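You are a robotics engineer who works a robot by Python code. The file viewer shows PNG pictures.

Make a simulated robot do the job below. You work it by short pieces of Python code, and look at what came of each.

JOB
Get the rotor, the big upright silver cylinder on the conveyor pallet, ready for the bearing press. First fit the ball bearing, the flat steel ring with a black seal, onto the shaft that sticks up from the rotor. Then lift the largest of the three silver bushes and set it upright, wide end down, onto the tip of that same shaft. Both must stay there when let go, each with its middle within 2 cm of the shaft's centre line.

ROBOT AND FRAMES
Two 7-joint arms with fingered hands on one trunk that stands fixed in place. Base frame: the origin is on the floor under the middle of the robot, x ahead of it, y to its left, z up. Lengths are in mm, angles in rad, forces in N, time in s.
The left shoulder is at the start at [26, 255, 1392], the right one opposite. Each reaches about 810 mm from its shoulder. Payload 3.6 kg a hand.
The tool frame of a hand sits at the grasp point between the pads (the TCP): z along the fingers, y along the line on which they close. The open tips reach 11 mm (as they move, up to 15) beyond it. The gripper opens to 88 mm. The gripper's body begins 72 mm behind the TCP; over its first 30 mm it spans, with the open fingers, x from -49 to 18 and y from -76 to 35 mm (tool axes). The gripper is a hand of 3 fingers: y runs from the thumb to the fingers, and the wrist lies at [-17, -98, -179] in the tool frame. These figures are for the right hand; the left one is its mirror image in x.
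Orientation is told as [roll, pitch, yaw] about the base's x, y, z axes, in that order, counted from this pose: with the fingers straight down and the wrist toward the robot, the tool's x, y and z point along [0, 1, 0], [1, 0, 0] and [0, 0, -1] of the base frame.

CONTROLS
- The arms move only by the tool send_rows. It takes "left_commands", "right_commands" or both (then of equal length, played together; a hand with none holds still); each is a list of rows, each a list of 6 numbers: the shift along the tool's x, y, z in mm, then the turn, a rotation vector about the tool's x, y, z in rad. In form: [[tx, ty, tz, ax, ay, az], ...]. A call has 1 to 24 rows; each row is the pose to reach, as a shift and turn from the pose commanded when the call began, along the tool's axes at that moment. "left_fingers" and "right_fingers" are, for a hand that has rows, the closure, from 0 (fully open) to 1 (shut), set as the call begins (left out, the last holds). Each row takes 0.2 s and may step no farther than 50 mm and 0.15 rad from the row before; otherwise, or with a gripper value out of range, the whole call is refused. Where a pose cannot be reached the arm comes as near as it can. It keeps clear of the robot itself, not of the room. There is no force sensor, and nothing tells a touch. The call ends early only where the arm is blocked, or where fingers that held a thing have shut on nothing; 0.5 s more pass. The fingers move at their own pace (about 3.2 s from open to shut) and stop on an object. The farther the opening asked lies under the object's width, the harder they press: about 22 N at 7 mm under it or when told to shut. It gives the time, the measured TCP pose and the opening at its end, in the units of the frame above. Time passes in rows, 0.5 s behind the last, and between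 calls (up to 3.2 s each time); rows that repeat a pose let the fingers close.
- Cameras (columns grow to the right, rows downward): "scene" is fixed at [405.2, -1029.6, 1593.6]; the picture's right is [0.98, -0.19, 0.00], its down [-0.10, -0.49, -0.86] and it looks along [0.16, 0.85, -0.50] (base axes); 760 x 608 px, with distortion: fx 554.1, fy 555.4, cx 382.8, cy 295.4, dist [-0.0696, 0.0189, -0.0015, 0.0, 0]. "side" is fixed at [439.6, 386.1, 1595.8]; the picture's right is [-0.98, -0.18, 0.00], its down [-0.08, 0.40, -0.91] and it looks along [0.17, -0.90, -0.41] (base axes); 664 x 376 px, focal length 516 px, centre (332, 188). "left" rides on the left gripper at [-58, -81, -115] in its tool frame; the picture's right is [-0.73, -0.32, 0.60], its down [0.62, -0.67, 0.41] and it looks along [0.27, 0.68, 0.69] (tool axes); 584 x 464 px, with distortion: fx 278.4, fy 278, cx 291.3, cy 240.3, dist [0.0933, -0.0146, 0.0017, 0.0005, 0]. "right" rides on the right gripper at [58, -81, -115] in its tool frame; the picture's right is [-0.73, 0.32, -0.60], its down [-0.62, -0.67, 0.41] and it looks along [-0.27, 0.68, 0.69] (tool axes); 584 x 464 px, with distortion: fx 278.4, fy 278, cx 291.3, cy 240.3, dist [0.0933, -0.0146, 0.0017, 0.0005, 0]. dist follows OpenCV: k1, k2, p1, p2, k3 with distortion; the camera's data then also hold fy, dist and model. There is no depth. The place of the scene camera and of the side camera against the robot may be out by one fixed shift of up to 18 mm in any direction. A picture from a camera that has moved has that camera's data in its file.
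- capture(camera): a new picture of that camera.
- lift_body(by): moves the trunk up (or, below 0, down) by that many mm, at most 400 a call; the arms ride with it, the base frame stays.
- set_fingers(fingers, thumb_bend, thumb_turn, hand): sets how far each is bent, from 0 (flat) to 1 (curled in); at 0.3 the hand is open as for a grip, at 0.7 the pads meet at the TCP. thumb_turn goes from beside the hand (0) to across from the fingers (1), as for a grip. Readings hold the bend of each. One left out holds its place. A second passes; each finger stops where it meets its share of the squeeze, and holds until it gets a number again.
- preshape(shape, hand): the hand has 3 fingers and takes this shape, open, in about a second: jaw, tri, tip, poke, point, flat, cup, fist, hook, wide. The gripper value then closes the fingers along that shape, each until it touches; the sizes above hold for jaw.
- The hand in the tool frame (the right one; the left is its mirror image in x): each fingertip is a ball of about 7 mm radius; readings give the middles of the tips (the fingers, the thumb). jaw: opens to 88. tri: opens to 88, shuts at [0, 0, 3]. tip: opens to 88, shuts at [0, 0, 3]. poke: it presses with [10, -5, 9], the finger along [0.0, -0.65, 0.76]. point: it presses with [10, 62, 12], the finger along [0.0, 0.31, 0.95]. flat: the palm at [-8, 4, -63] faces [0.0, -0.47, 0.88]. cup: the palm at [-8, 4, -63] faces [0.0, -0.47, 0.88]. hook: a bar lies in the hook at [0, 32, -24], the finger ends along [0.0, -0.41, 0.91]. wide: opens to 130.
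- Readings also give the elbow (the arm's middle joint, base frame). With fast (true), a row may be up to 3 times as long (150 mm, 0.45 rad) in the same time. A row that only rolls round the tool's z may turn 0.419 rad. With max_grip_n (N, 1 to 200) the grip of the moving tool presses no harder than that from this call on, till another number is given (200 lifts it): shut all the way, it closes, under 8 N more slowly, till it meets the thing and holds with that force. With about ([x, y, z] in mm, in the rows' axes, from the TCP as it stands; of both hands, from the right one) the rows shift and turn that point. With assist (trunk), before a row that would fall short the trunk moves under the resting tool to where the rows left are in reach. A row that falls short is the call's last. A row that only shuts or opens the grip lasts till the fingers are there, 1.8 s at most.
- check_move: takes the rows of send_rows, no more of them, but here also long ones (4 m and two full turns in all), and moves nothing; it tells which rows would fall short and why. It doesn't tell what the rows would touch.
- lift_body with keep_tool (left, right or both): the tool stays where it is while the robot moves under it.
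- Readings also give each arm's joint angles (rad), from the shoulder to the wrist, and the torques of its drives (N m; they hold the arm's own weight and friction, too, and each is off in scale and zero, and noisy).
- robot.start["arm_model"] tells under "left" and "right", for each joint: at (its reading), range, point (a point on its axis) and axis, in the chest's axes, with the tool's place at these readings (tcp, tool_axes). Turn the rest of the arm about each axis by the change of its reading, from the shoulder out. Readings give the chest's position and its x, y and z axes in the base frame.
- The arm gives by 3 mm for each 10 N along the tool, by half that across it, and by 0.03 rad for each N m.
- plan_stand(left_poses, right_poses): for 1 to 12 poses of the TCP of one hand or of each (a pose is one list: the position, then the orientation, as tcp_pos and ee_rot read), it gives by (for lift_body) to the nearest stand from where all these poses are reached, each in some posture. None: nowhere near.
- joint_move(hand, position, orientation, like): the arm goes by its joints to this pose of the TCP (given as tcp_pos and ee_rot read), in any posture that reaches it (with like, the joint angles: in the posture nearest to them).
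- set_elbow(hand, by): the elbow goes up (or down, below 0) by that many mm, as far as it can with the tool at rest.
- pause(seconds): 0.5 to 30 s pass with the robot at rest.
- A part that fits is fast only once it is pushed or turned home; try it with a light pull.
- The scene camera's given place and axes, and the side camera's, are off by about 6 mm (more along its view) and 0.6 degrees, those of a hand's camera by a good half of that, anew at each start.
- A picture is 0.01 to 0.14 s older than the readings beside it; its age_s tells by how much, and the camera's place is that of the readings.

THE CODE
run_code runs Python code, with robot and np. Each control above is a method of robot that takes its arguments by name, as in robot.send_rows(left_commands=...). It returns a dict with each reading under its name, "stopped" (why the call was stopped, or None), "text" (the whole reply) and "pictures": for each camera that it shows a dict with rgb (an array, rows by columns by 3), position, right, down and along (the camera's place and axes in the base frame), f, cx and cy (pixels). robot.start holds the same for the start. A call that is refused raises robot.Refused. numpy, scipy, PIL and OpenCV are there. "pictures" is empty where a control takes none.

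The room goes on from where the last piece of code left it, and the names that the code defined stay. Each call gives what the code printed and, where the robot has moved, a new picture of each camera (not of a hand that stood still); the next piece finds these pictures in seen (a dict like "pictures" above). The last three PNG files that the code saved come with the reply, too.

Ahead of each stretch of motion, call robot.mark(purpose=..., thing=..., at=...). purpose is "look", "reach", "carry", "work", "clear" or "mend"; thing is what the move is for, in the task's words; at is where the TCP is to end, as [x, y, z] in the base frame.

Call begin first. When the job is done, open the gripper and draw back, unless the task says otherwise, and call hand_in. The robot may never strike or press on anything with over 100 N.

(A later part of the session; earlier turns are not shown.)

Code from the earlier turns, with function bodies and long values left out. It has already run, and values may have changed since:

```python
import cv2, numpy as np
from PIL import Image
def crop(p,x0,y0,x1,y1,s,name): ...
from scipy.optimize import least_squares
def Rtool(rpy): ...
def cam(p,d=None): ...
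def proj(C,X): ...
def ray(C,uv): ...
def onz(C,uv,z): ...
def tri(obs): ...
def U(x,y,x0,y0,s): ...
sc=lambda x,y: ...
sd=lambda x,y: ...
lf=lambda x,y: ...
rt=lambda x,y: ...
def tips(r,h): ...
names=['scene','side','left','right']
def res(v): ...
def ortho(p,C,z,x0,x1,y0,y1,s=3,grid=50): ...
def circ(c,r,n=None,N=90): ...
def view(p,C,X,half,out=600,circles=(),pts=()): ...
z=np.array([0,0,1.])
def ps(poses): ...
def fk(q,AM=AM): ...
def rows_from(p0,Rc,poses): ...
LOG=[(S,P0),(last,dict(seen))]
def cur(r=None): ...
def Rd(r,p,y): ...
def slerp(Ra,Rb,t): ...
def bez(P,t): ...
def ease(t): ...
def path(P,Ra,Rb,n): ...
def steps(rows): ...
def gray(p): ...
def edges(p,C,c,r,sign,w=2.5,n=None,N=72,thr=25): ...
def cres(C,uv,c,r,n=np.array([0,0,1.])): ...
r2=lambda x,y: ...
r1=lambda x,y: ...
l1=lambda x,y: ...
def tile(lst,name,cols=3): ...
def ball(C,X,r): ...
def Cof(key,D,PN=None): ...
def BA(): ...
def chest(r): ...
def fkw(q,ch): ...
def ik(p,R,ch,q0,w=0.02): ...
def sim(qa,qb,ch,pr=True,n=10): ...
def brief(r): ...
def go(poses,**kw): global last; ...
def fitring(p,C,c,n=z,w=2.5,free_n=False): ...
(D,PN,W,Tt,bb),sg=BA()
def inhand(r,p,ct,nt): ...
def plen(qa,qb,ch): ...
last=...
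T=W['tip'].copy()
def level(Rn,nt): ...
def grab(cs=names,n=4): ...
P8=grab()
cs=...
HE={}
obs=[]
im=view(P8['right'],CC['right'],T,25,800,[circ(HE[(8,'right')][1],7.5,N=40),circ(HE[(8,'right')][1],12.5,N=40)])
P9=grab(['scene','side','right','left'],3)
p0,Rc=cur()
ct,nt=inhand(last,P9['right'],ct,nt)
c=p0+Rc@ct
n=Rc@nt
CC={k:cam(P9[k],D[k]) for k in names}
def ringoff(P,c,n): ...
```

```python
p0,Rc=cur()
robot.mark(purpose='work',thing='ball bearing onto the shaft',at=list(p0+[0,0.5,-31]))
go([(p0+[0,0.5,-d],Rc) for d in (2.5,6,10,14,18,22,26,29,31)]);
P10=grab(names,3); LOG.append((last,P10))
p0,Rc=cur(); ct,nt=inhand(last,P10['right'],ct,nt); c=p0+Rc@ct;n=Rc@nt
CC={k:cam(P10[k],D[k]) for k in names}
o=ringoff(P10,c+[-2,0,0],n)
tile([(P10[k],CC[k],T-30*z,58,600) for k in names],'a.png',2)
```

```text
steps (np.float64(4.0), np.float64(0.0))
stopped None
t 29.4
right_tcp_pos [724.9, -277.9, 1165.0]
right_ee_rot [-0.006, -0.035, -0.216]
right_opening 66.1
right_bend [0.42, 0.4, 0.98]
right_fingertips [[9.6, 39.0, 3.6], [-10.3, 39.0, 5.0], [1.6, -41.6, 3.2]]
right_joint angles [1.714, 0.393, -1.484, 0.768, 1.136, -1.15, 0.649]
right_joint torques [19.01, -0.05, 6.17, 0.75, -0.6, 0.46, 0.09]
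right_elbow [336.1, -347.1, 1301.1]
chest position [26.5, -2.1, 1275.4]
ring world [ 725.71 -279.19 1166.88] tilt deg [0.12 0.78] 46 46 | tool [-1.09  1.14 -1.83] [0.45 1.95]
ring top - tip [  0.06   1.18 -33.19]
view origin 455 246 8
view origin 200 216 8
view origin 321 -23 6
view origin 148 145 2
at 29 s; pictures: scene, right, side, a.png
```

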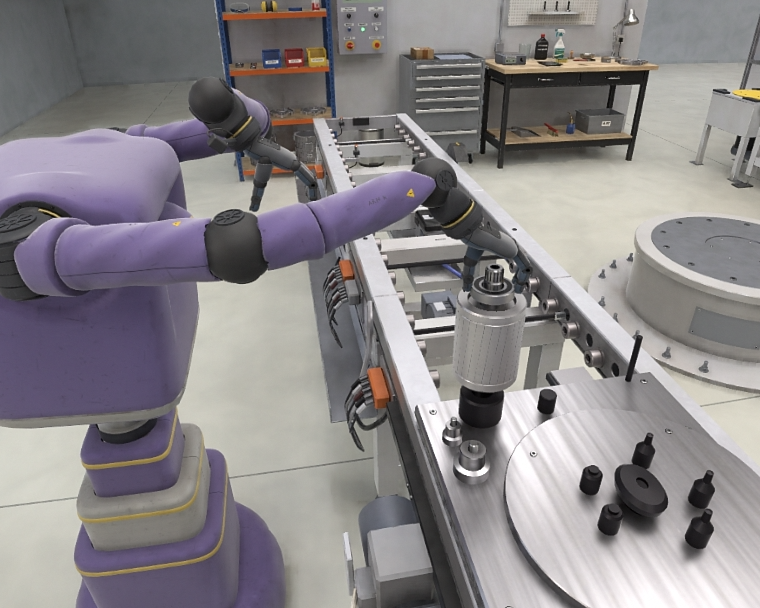

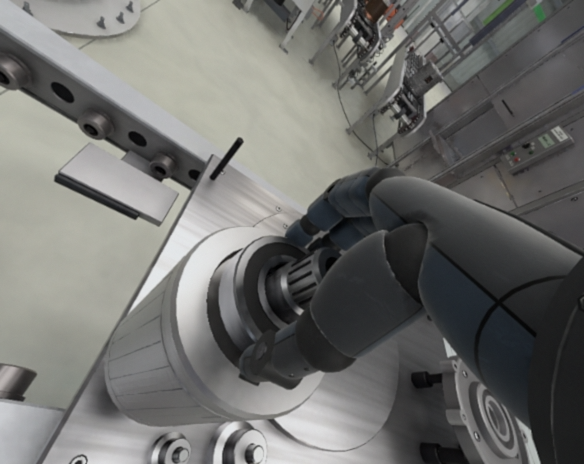

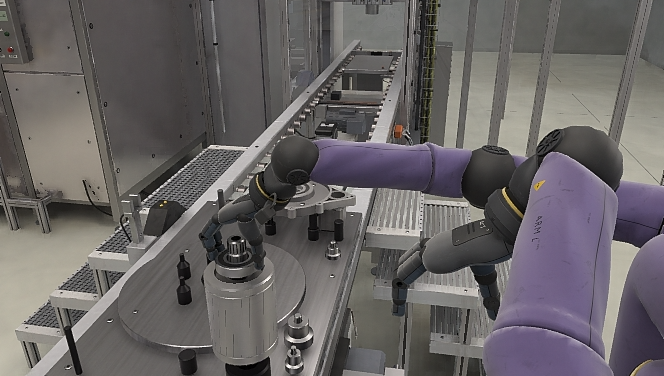

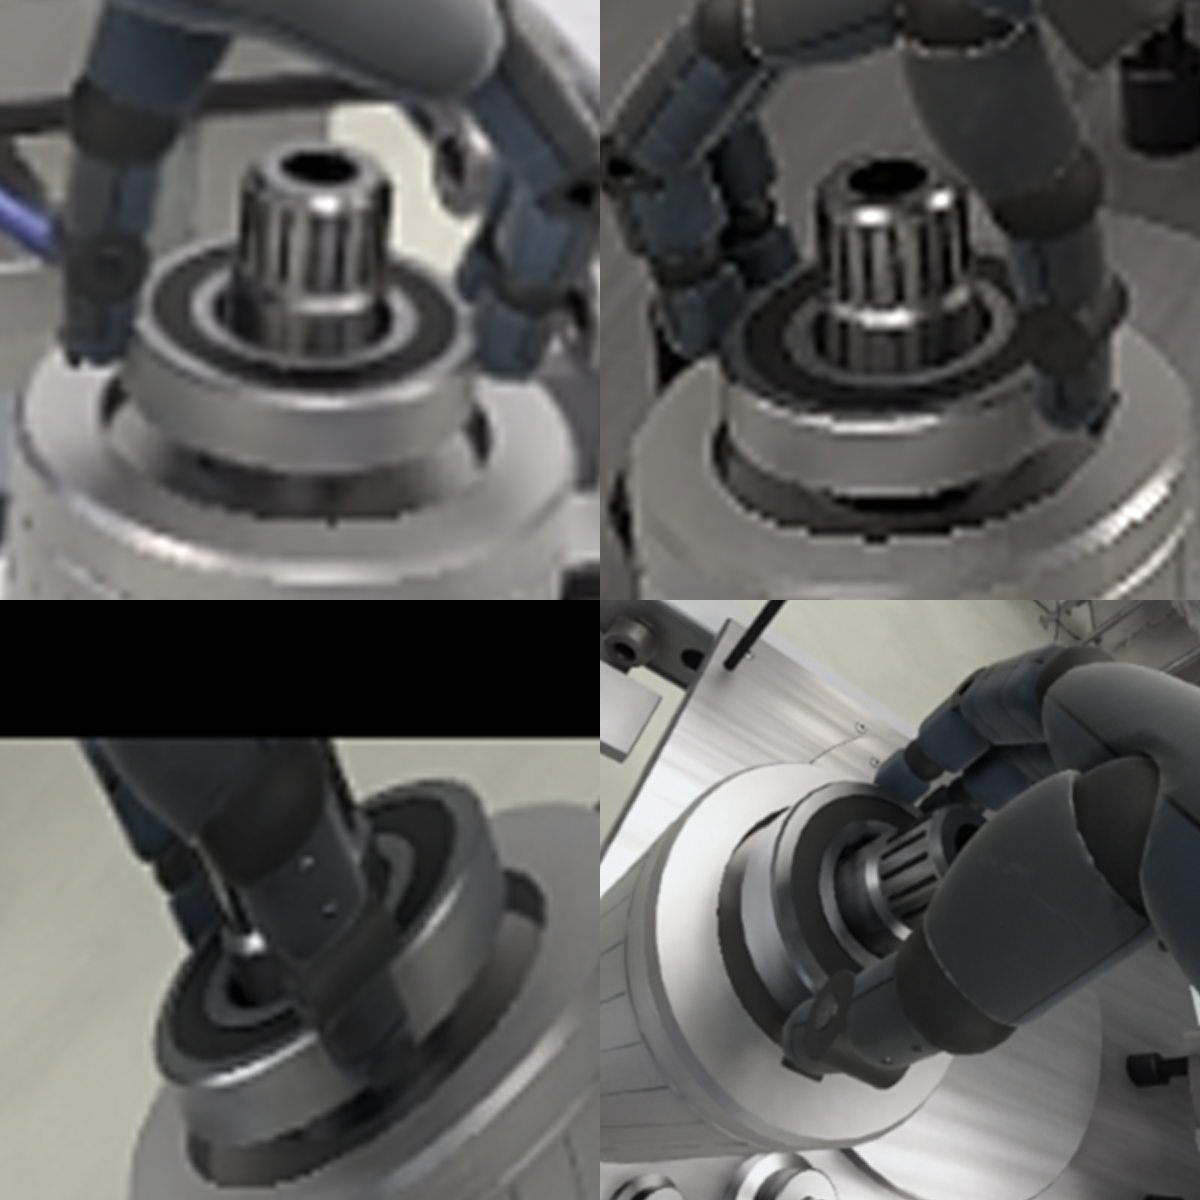

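```python
p0,Rc=cur()
robot.mark(purpose='work',thing='ball bearing onto the shaft',at=list(p0+[0,-0.6,-3]))
go([(p0+[0,-0.4,-1.6],Rc),(p0+[0,-0.6,-3],Rc)]);
P11=grab(names,3); LOG.append((last,P11))
p0,Rc=cur(); ct,nt=inhand(last,P11['right'],ct,nt); c=p0+Rc@ct;n=Rc@nt
o=ringoff(P11,c+[-2,0,0],n)
```

```text
steps (np.float64(1.6), np.float64(0.0))
stopped None
t 30.3
right_tcp_pos [725.1, -278.8, 1161.9]
right_ee_rot [-0.006, -0.035, -0.216]
right_opening 64.6
right_bend [0.41, 0.41, 0.99]
right_fingertips [[9.6, 39.0, 3.6], [-10.3, 39.0, 5.0], [-0.2, -41.1, 3.4]]
right_joint angles [1.709, 0.398, -1.484, 0.771, 1.134, -1.147, 0.651]
right_joint torques [19.19, -0.13, 6.14, 0.76, -0.61, 0.37, 0.06]
right_elbow [338.9, -354.1, 1301.5]
chest position [26.4, -2.2, 1275.4]
ring world [ 727.21 -281.05 1164.4 ] tilt deg [-0.05  0.53] 49 45 | tool [-1.76  2.63 -2.4 ] [0.16 1.84]
ring top - tip [  0.05  -0.36 -35.72]
at 30 s; pictures: scene, side
```

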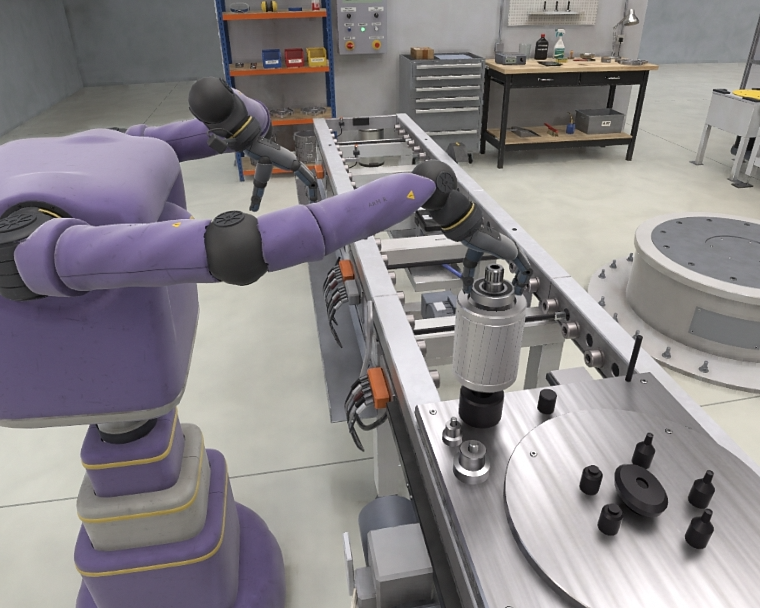

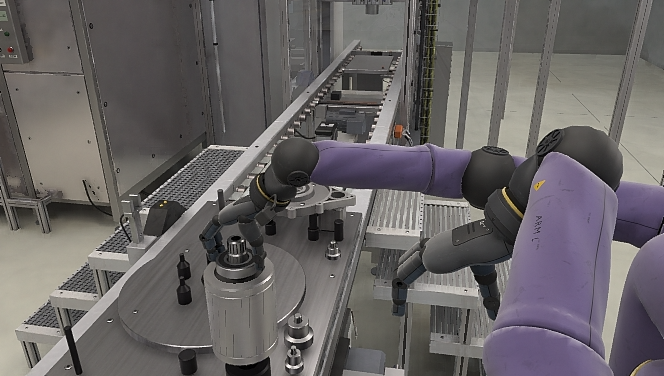

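```python
p0,Rc=cur()
robot.mark(purpose='work',thing='ball bearing onto the shaft',at=list(p0+[0,0,-4]))
go([(p0+[0,0,-2],Rc),(p0+[0,0,-4],Rc)]);
P12=grab(names,3); LOG.append((last,P12))
p0,Rc=cur(); ct,nt=inhand(last,P12['right'],ct,nt); c=p0+Rc@ct;n=Rc@nt
o=ringoff(P12,c+[-2,0,0],n)
CC={k:cam(P12[k],D[k]) for k in names}
tile([(P12[k],CC[k],T-30*z,58,600) for k in names],'a.png',2)
```

```text
steps (np.float64(2.0), np.float64(0.0))
stopped None
t 31.1
right_tcp_pos [724.6, -279.1, 1157.5]
right_ee_rot [-0.006, -0.036, -0.216]
right_opening 64.6
right_bend [0.41, 0.41, 0.99]
right_fingertips [[9.6, 39.0, 3.6], [-10.3, 39.0, 5.0], [-0.2, -41.1, 3.4]]
right_joint angles [1.707, 0.4, -1.515, 0.777, 1.152, -1.126, 0.663]
right_joint torques [18.94, -0.11, 6.25, 0.62, -0.67, 0.43, 0.06]
right_elbow [338.1, -346.0, 1305.5]
chest position [25.9, -0.7, 1278.2]
ring world [ 726.33 -281.47 1158.96] tilt deg [-0.14  0.32] 51 45 | tool [-1.95  2.25 -1.37] [-0.07  1.86]
ring top - tip [ -0.     0.08 -39.84]
view origin 455 246 8
view origin 200 216 8
view origin 321 -24 6
view origin 154 140 2
at 31 s; pictures: scene, right, side, a.png
```

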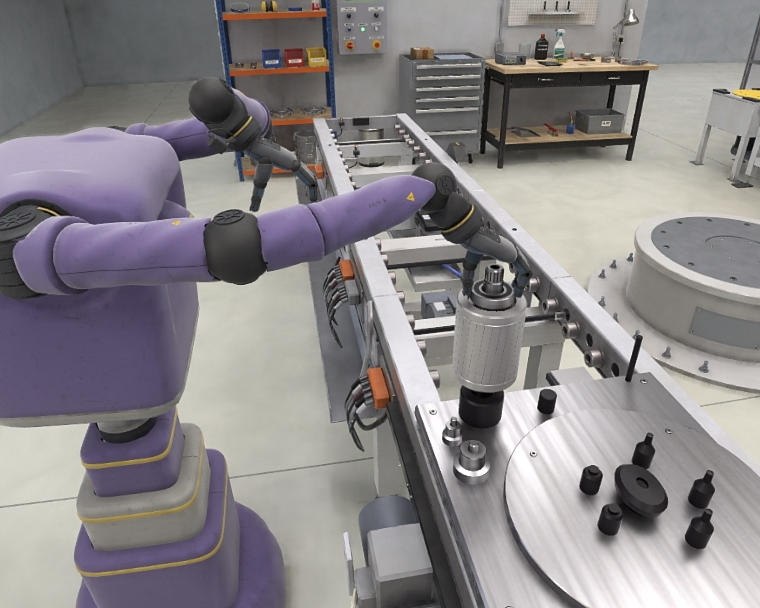

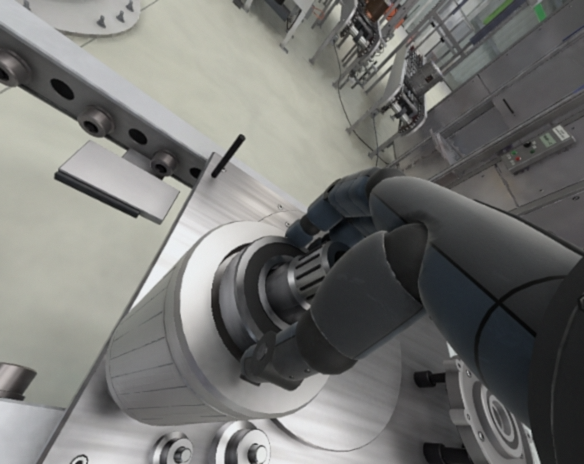

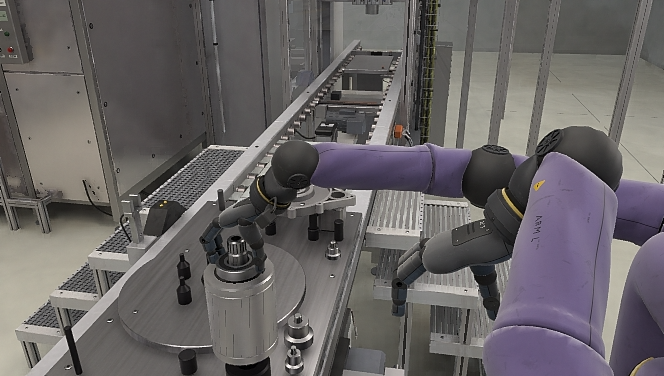

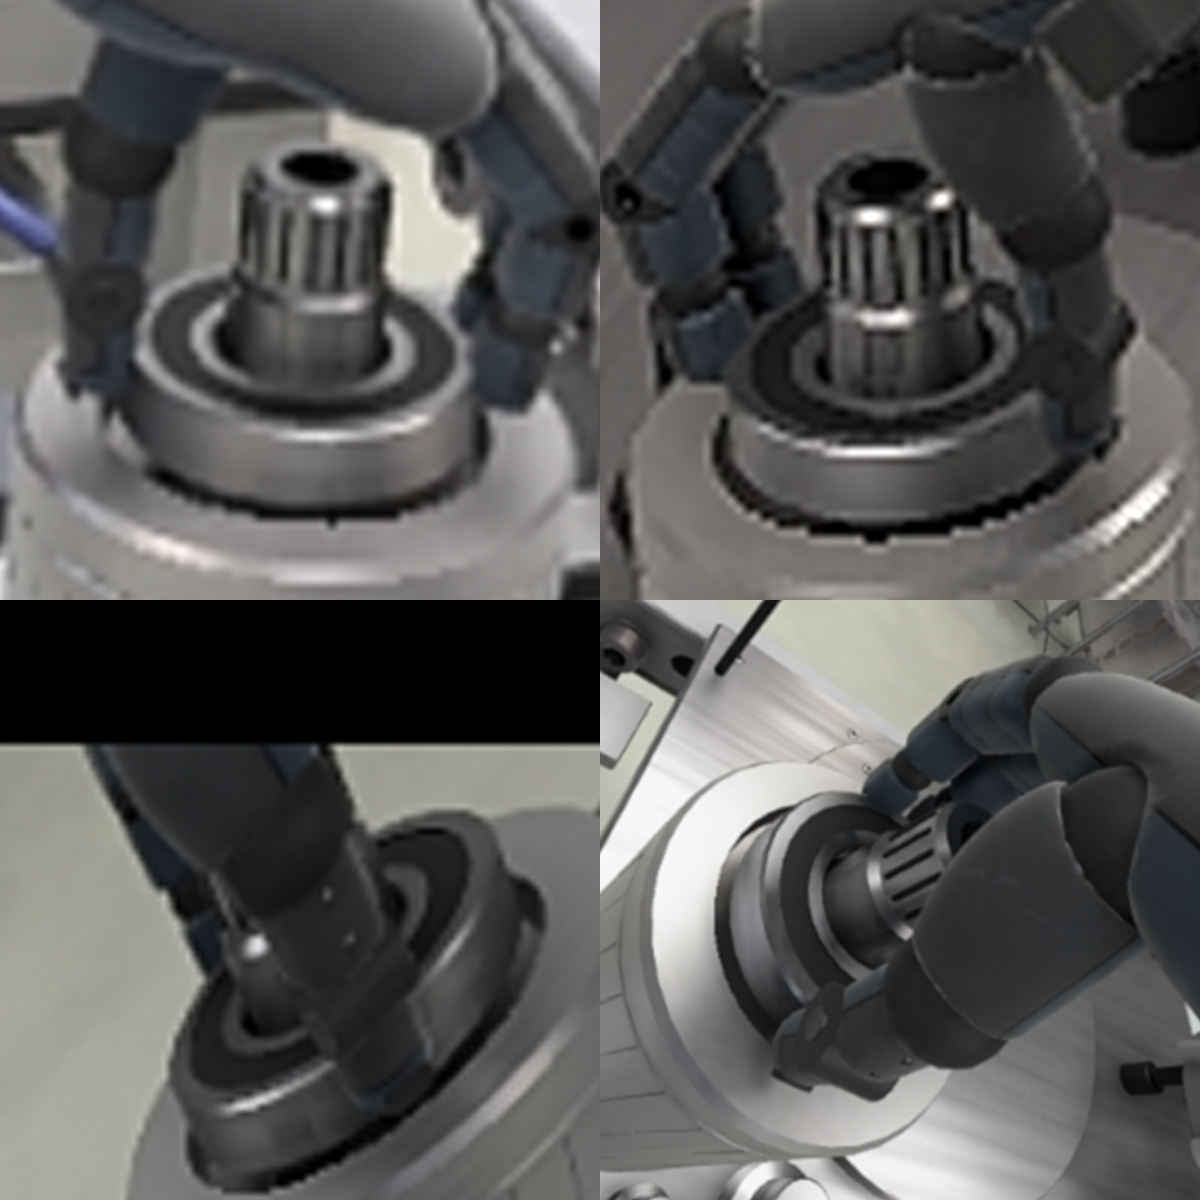

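```python
p0,Rc=cur()
robot.mark(purpose='work',thing='ball bearing onto the shaft',at=list(p0+[0,0,-4.5]))
go([(p0+[0,0,-2.5],Rc),(p0+[0,0,-4.5],Rc)]);
P13=grab(names,3); LOG.append((last,P13))
p0,Rc=cur(); ct,nt=inhand(last,P13['right'],ct,nt); c=p0+Rc@ct;n=Rc@nt
o=ringoff(P13,c+[-2,0,0],n)
CC={k:cam(P13[k],D[k]) for k in names}
tile([(P13[k],CC[k],T-30*z,58,600) for k in names],'a.png',2)
```

```text
steps (np.float64(2.5), np.float64(0.0))
stopped None
t 31.7
right_tcp_pos [725.7, -278.3, 1157.2]
right_ee_rot [-0.004, -0.037, -0.215]
right_opening 64.5
right_bend [0.41, 0.41, 0.99]
right_fingertips [[9.6, 39.0, 3.6], [-10.3, 39.0, 5.0], [-0.2, -41.1, 3.4]]
right_joint angles [1.703, 0.401, -1.515, 0.778, 1.15, -1.122, 0.665]
right_joint torques [15.89, -0.31, 5.2, 0.64, -0.38, 0.25, 0.03]
right_elbow [339.4, -347.9, 1303.2]
chest position [25.2, -1.0, 1278.8]
ring world [ 726.59 -281.7  1158.46] tilt deg [0.03 0.7 ] 52 46 | tool [-3.14  1.64 -1.19] [0.46 2.  ]
ring top - tip [ -0.24  -0.36 -40.95]
view origin 455 246 8
view origin 200 216 8
view origin 321 -23 6
view origin 155 140 2
at 32 s; pictures: scene, side, a.png
```

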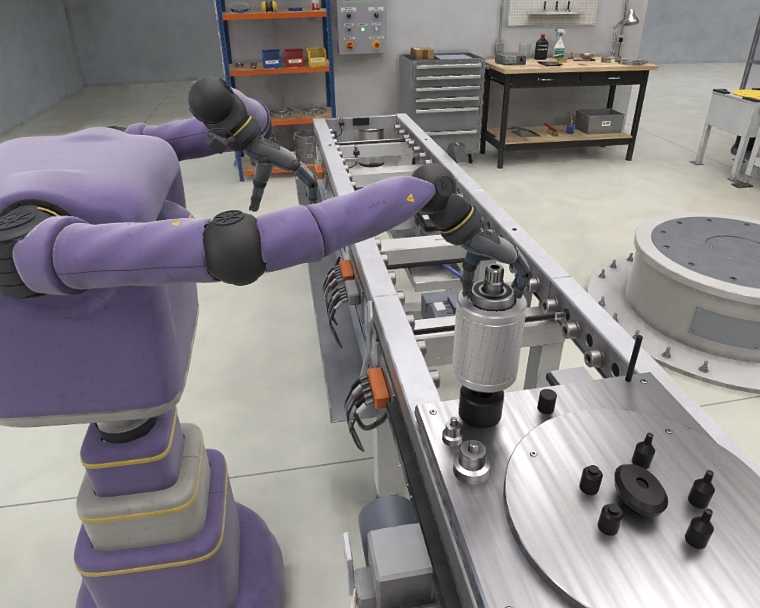

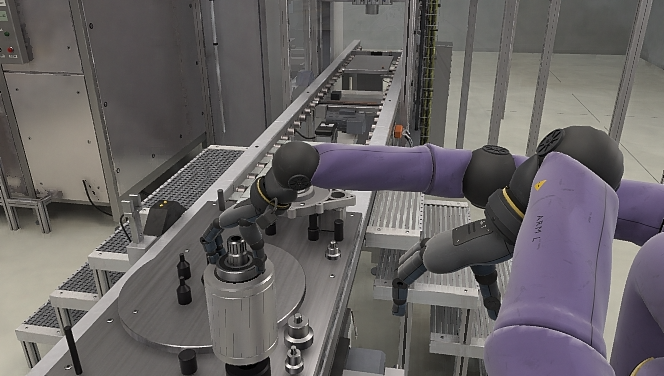

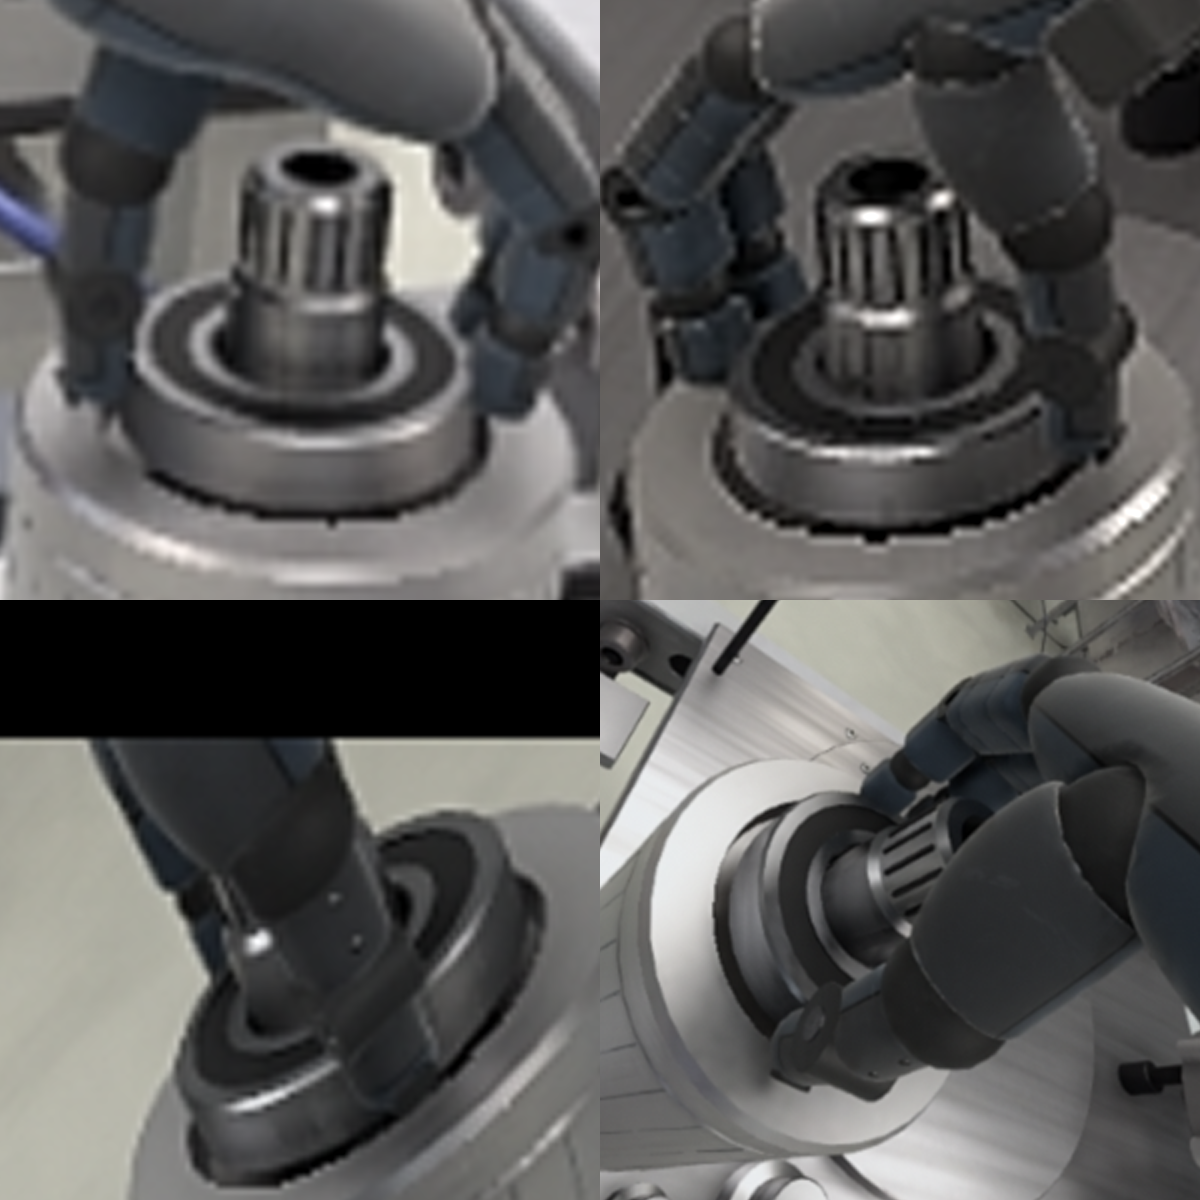

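```python
p0,Rc=cur()
robot.mark(purpose='clear',thing='ball bearing',at=list(p0+[-4,-6,72]))
go([(p0+[0,0,d],Rc) for d in (1.5,2.5,3,3.5,7,18,34,52)]+[(p0+[-1,-2,67],Rc),(p0+[-4,-6,76],Rc)],right_fingers=0);
P14=grab(names,3); LOG.append((last,P14))
o=ringoff(P14,T+[0,0,-41],z)
CC={k:cam(P14[k],D[k]) for k in names}
B=np.r_[W['big'][:2],892.7]
def bushc(B,n=z): return [circ(B,29,n,N=40),circ(B+18*n,29,n,N=40),circ(B+24*n,20,n,N=40),circ(B+50*n,20,n,N=40),circ(B+62*n,7,n,N=20)]
tile([(P14[k],CC[k],T-30*z,58,600) for k in names]+[(P14[k],CC[k],B+30*z,50,600,bushc(B)) for k in ('scene','right')],'a.png',3)
```

```text
steps (np.float64(18.0), np.float64(0.0))
stopped None
t 34.7
right_tcp_pos [720.4, -284.9, 1230.0]
right_ee_rot [-0.007, -0.038, -0.216]
right_opening 82.7
right_bend [0.3, 0.35, 0.97]
right_fingertips [[10.8, 51.0, 4.3], [-10.1, 51.2, 4.0], [-1.0, -52.5, 0.9]]
right_joint angles [1.812, 0.36, -1.452, 0.674, 1.18, -1.234, 0.552]
right_joint torques [16.69, -1.46, 4.95, 0.08, -0.25, 0.29, -0.03]
right_elbow [333.8, -337.1, 1336.0]
chest position [25.3, -1.0, 1278.7]
ring top - tip [ -0.36  -0.26 -41.  ]
view origin 455 246 8
view origin 200 216 8
view origin 321 -23 6
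view origin 129 215 3
view origin 438 424 9
view origin 174 410 8
at 35 s; pictures: scene, right, side, a.png
```

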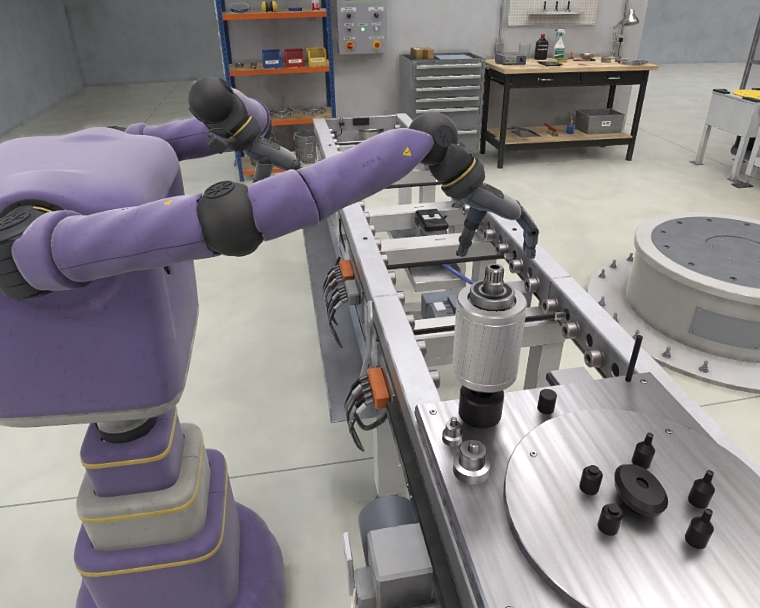

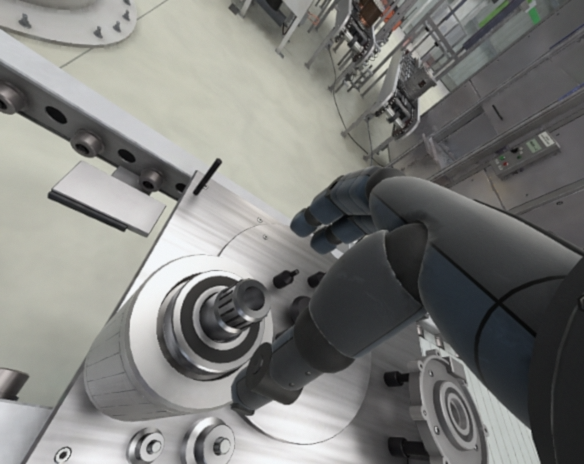

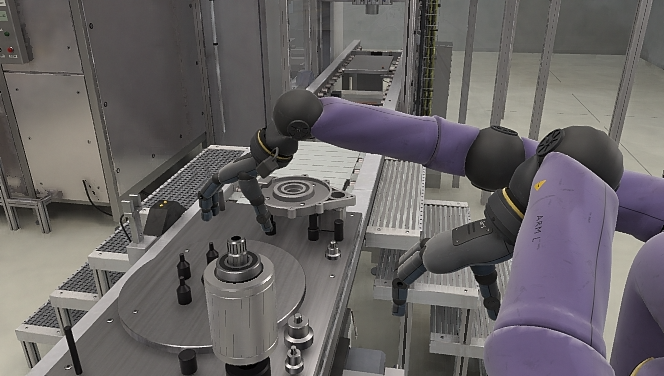

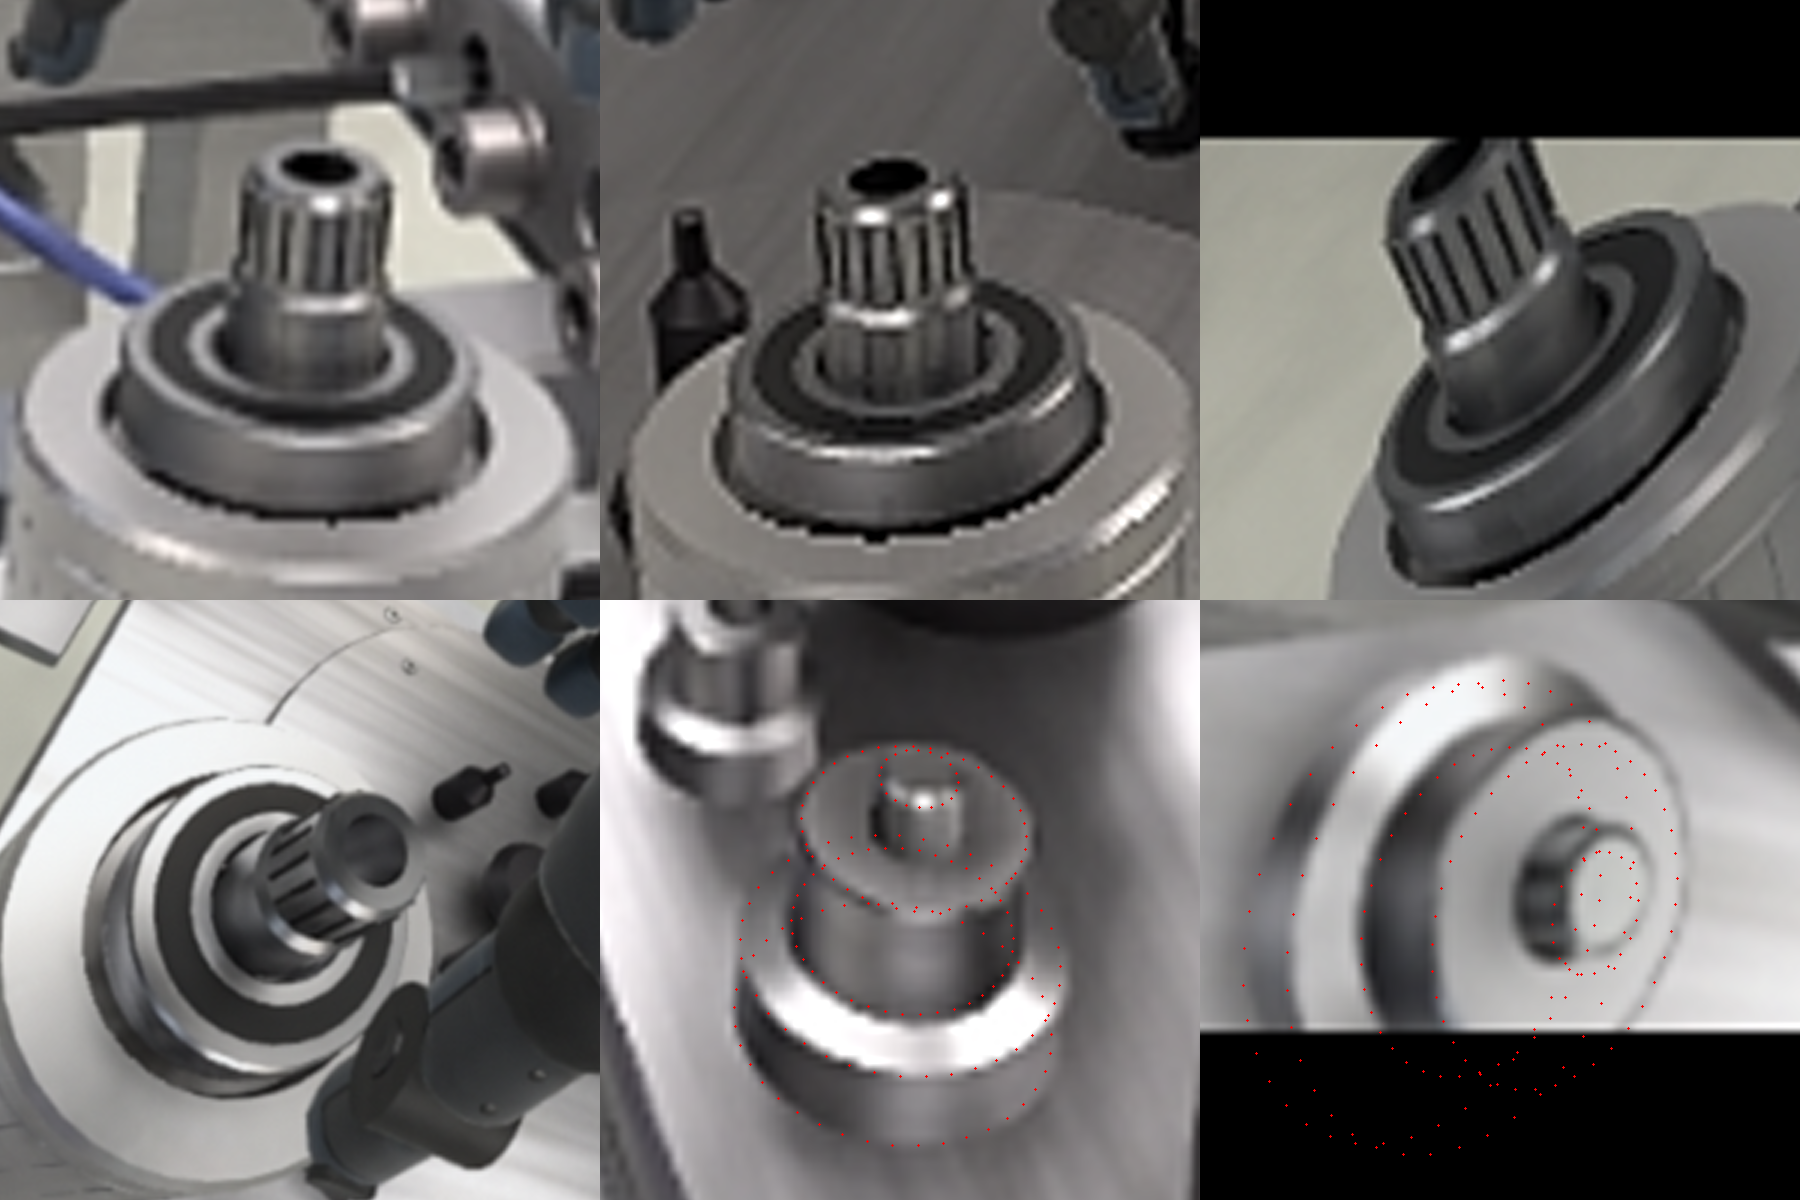

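```python
def clear(poses,extra=()):
    pts=[([10,51,3],10),([-10,51,3],10),([0,-52,1],10),([20,52,-37],12),([58,-81,-115],35),([-17,-98,-179],55),([20,0,-80],20)]+list(extra)
    out=[]
    for p,R in poses:
        m=1e9
        for q,r in pts:
            X=p+R@np.array(q,float); h=np.linalg.norm(X[:2]-T[:2])
            for rr,zt in ((59,1141),(36,1158),(16,1199)): m=min(m,np.hypot(max(h-rr,0),max(X[2]-zt,0))-r)
        out.append(round(m))
    return out
p0,Rc=cur(); RB=Rd(0,-7,-15); GB=np.array([664.6,-411.2,936.])
poses=path([p0,[680,-450,1250],[660,-415,1120],GB+[0,0,70],GB],Rc,RB,17)
print(clear(poses)); print([p.round().tolist() for p,_ in poses]); rows=rows_from(p0,Rc,poses); print(steps(rows))
print(robot.check_move(right_commands=rows+rows_from(p0,Rc,[(GB+[0,0,200],RB),(np.array([680,-380,1270]),RB),(np.array([725,-281,1262]),RB),(np.array([725,-281,1240]),RB)]))['text'])
```

```text
[36, 43, 55, 69, 71, 66, 63, 61, 54, 49, 48, 47, 46, 46, 46, 46, 46]
[[716.0, -303.0, 1232.0], [710.0, -326.0, 1231.0], [703.0, -348.0, 1228.0], [696.0, -369.0, 1219.0], [689.0, -387.0, 1205.0], [682.0, -400.0, 1186.0], [676.0, -408.0, 1162.0], [672.0, -413.0, 1134.0], [669.0, -415.0, 1104.0], [666.0, -415.0, 1074.0], [665.0, -414.0, 1045.0], [665.0, -413.0, 1017.0], [664.0, -412.0, 993.0], [664.0, -412.0, 973.0], [665.0, -411.0, 957.0], [665.0, -411.0, 944.0], [665.0, -411.0, 936.0]]
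(np.float64(30.4), np.float64(0.007))
every row is in reach
right fingertips at the last pose, as now bent (base frame): [[778.0, -284.0, 1242.0], [773.0, -304.0, 1242.0], [676.0, -268.0, 1232.0]]
at 35 s; pictures: scene, side
```

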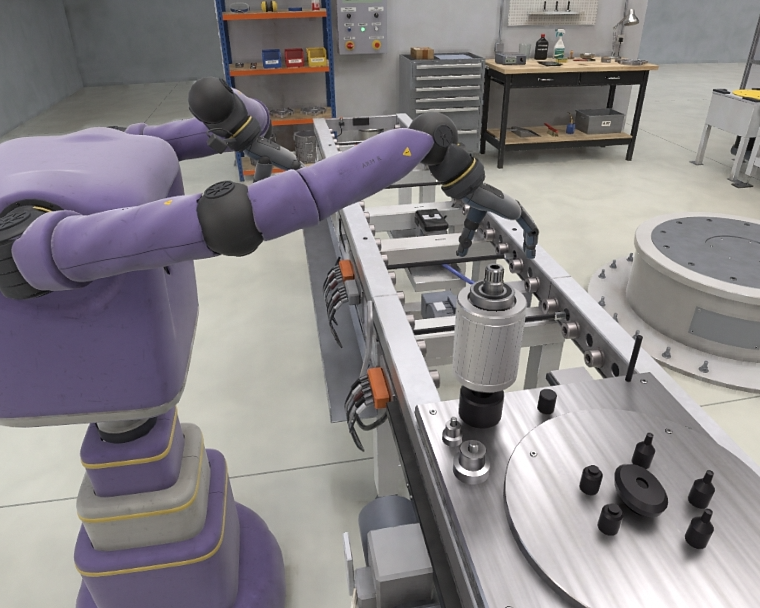

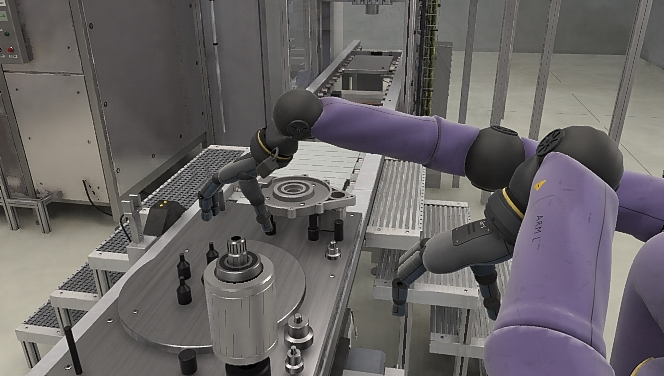

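```python
robot.mark(purpose='reach',thing='largest silver bush',at=list(GB))
go(poses,right_fingers=0.22)
P15=grab(names,3); LOG.append((last,P15))
CC={k:cam(P15[k],D[k]) for k in names}; t=tips(last,'right'); print(t-B)
tile([(P15[k],CC[k],B+35*z,55,700,bushc(B),t) for k in names],'a.png',2)
```

```text
steps (np.float64(30.4), np.float64(0.007))
stopped None
t 39.3
right_tcp_pos [666.1, -411.6, 935.5]
right_ee_rot [-0.001, -0.121, -0.253]
right_opening 69.2
right_bend [0.39, 0.39, 0.98]
right_fingertips [[10.2, 42.1, 3.8], [-9.7, 41.5, 3.9], [-0.2, -43.1, 3.6]]
right_joint angles [1.302, 0.756, -1.587, 1.031, 0.853, -0.656, 0.935]
right_joint torques [14.67, 1.65, 6.54, 0.05, -0.21, 0.29, -0.04]
right_elbow [273.2, -447.5, 1196.5]
chest position [24.9, -2.3, 1277.4]
[[ 45.33769604  -0.87489137  44.09933909]
 [ 39.78922133 -19.99481144  43.94740182]
 [-39.17467551  10.23318616  34.02413839]]
view origin 436 420 10
view origin 268 297 12
view origin 489 68 10
view origin 163 185 3
at 39 s; pictures: scene, right, side, a.png
```

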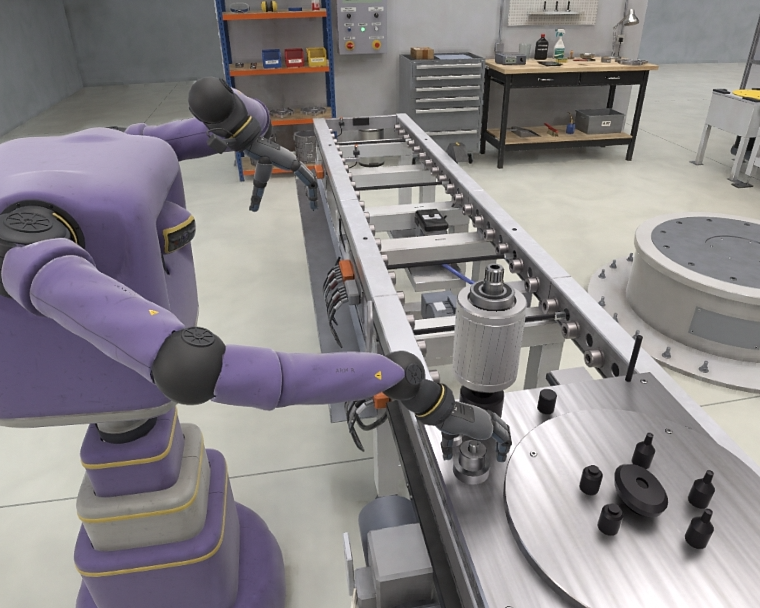

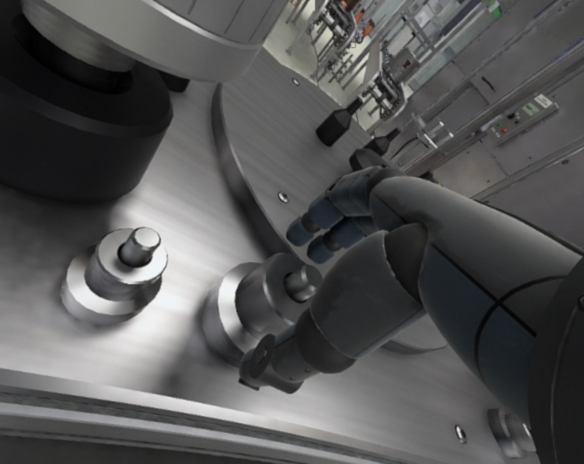

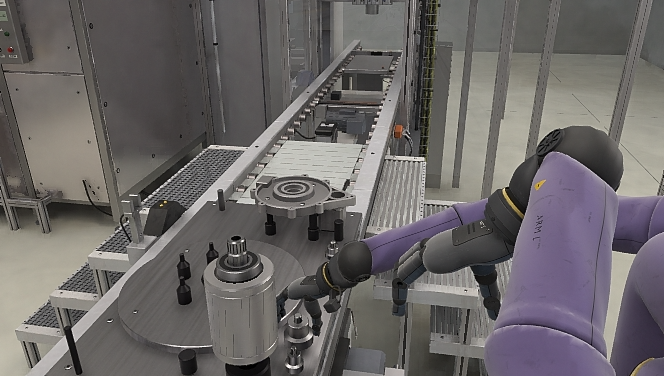

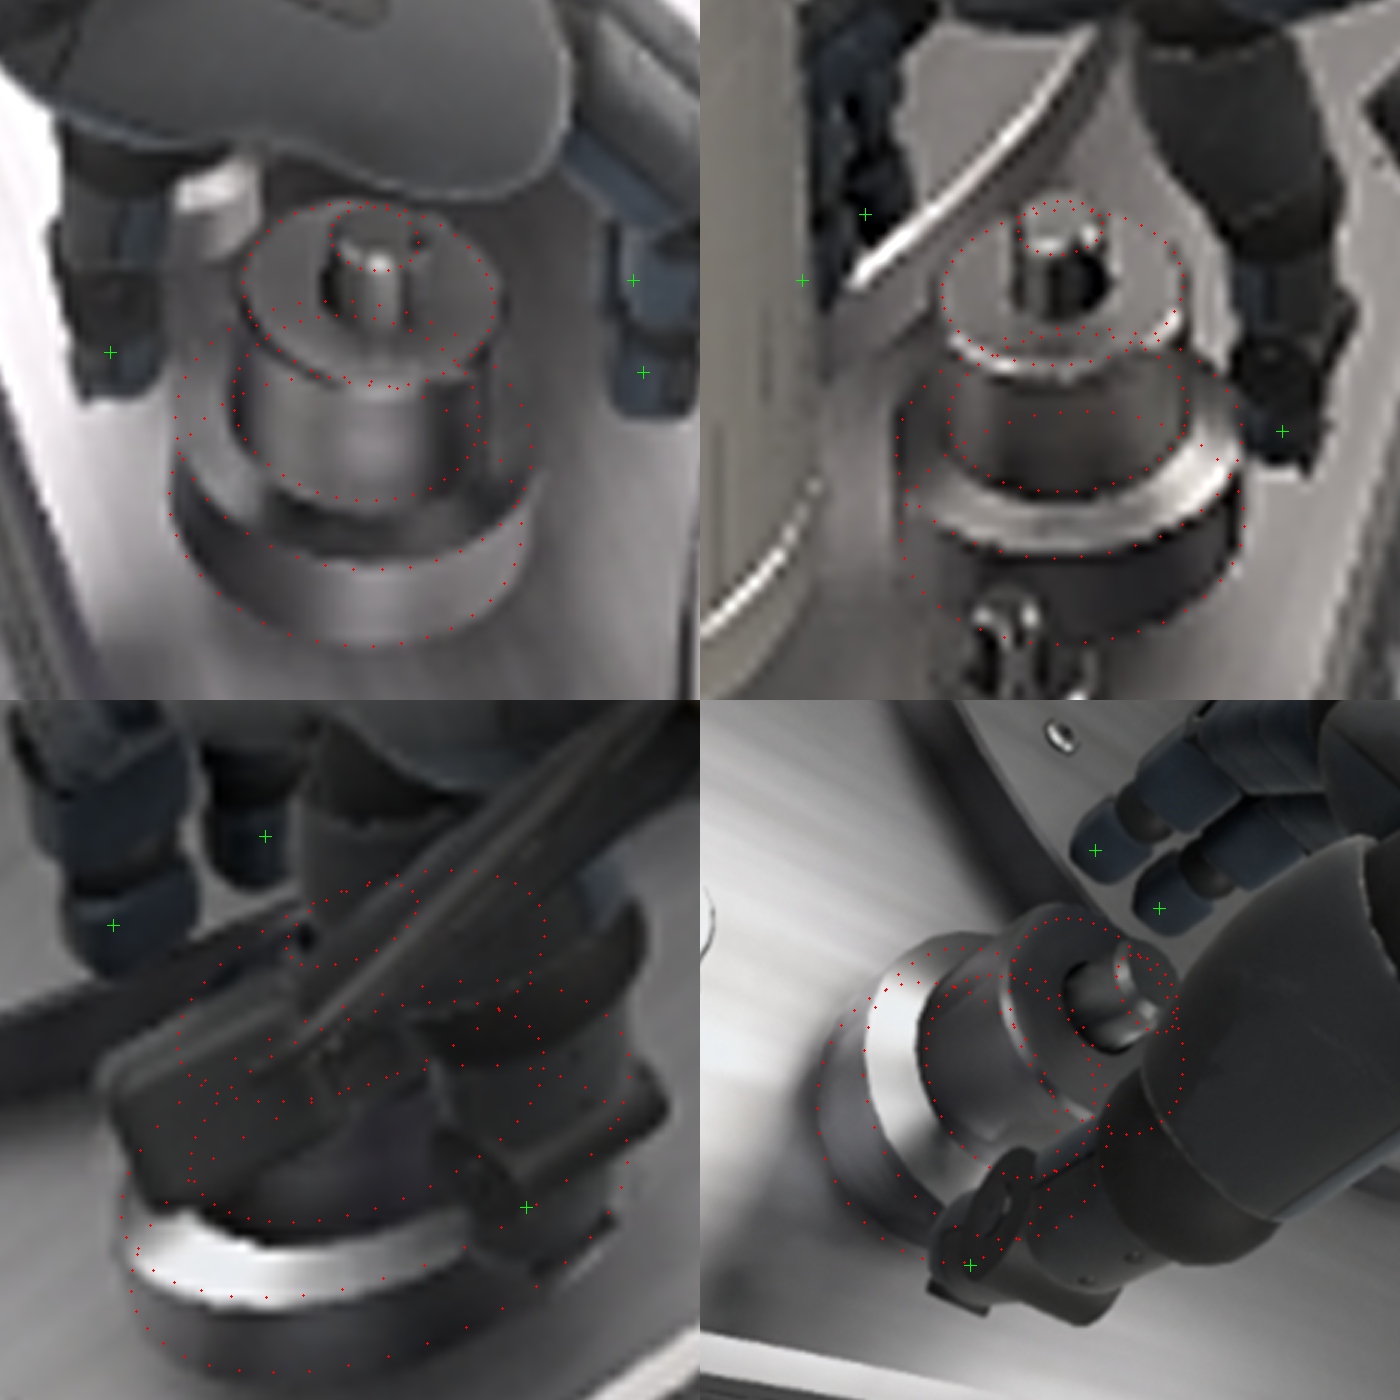

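```python
p0,Rc=cur()
robot.mark(purpose='reach',thing='largest silver bush',at=list(p0+[-1.3,1.0,-0.3]))
go([(p0+[-1.3,1.0,-0.3],Rc)]*7,right_fingers=1)
P16=grab(names,3); LOG.append((last,P16)); R16=last
CC={k:cam(P16[k],D[k]) for k in names}; t=tips(last,'right'); print(t-B)
tile([(P16[k],CC[k],B+35*z,55,700,bushc(B),t) for k in names],'a.png',2)
```

```text
steps (np.float64(1.7), np.float64(0.0))
stopped None
t 41.2
right_tcp_pos [665.6, -410.6, 935.1]
right_ee_rot [0.0, -0.121, -0.253]
right_opening 34.6
right_bend [0.56, 0.53, 1.0]
right_fingertips [[9.8, 22.9, 2.8], [-10.2, 23.3, 2.6], [0.4, -27.3, 1.9]]
right_joint angles [1.3, 0.757, -1.585, 1.04, 0.848, -0.66, 0.942]
right_joint torques [14.78, 2.57, 6.52, 0.1, -0.41, 0.18, -0.05]
right_elbow [273.4, -447.3, 1197.4]
chest position [25.0, -2.4, 1277.3]
[[ 26.16759938   4.54285289  42.38461589]
 [ 21.52247013 -14.91381317  42.63143556]
 [-24.53705603   7.94295313  37.21864669]]
view origin 436 420 10
view origin 268 297 12
view origin 489 68 10
view origin 163 183 3
at 41 s; pictures: scene, right, side, a.png
```

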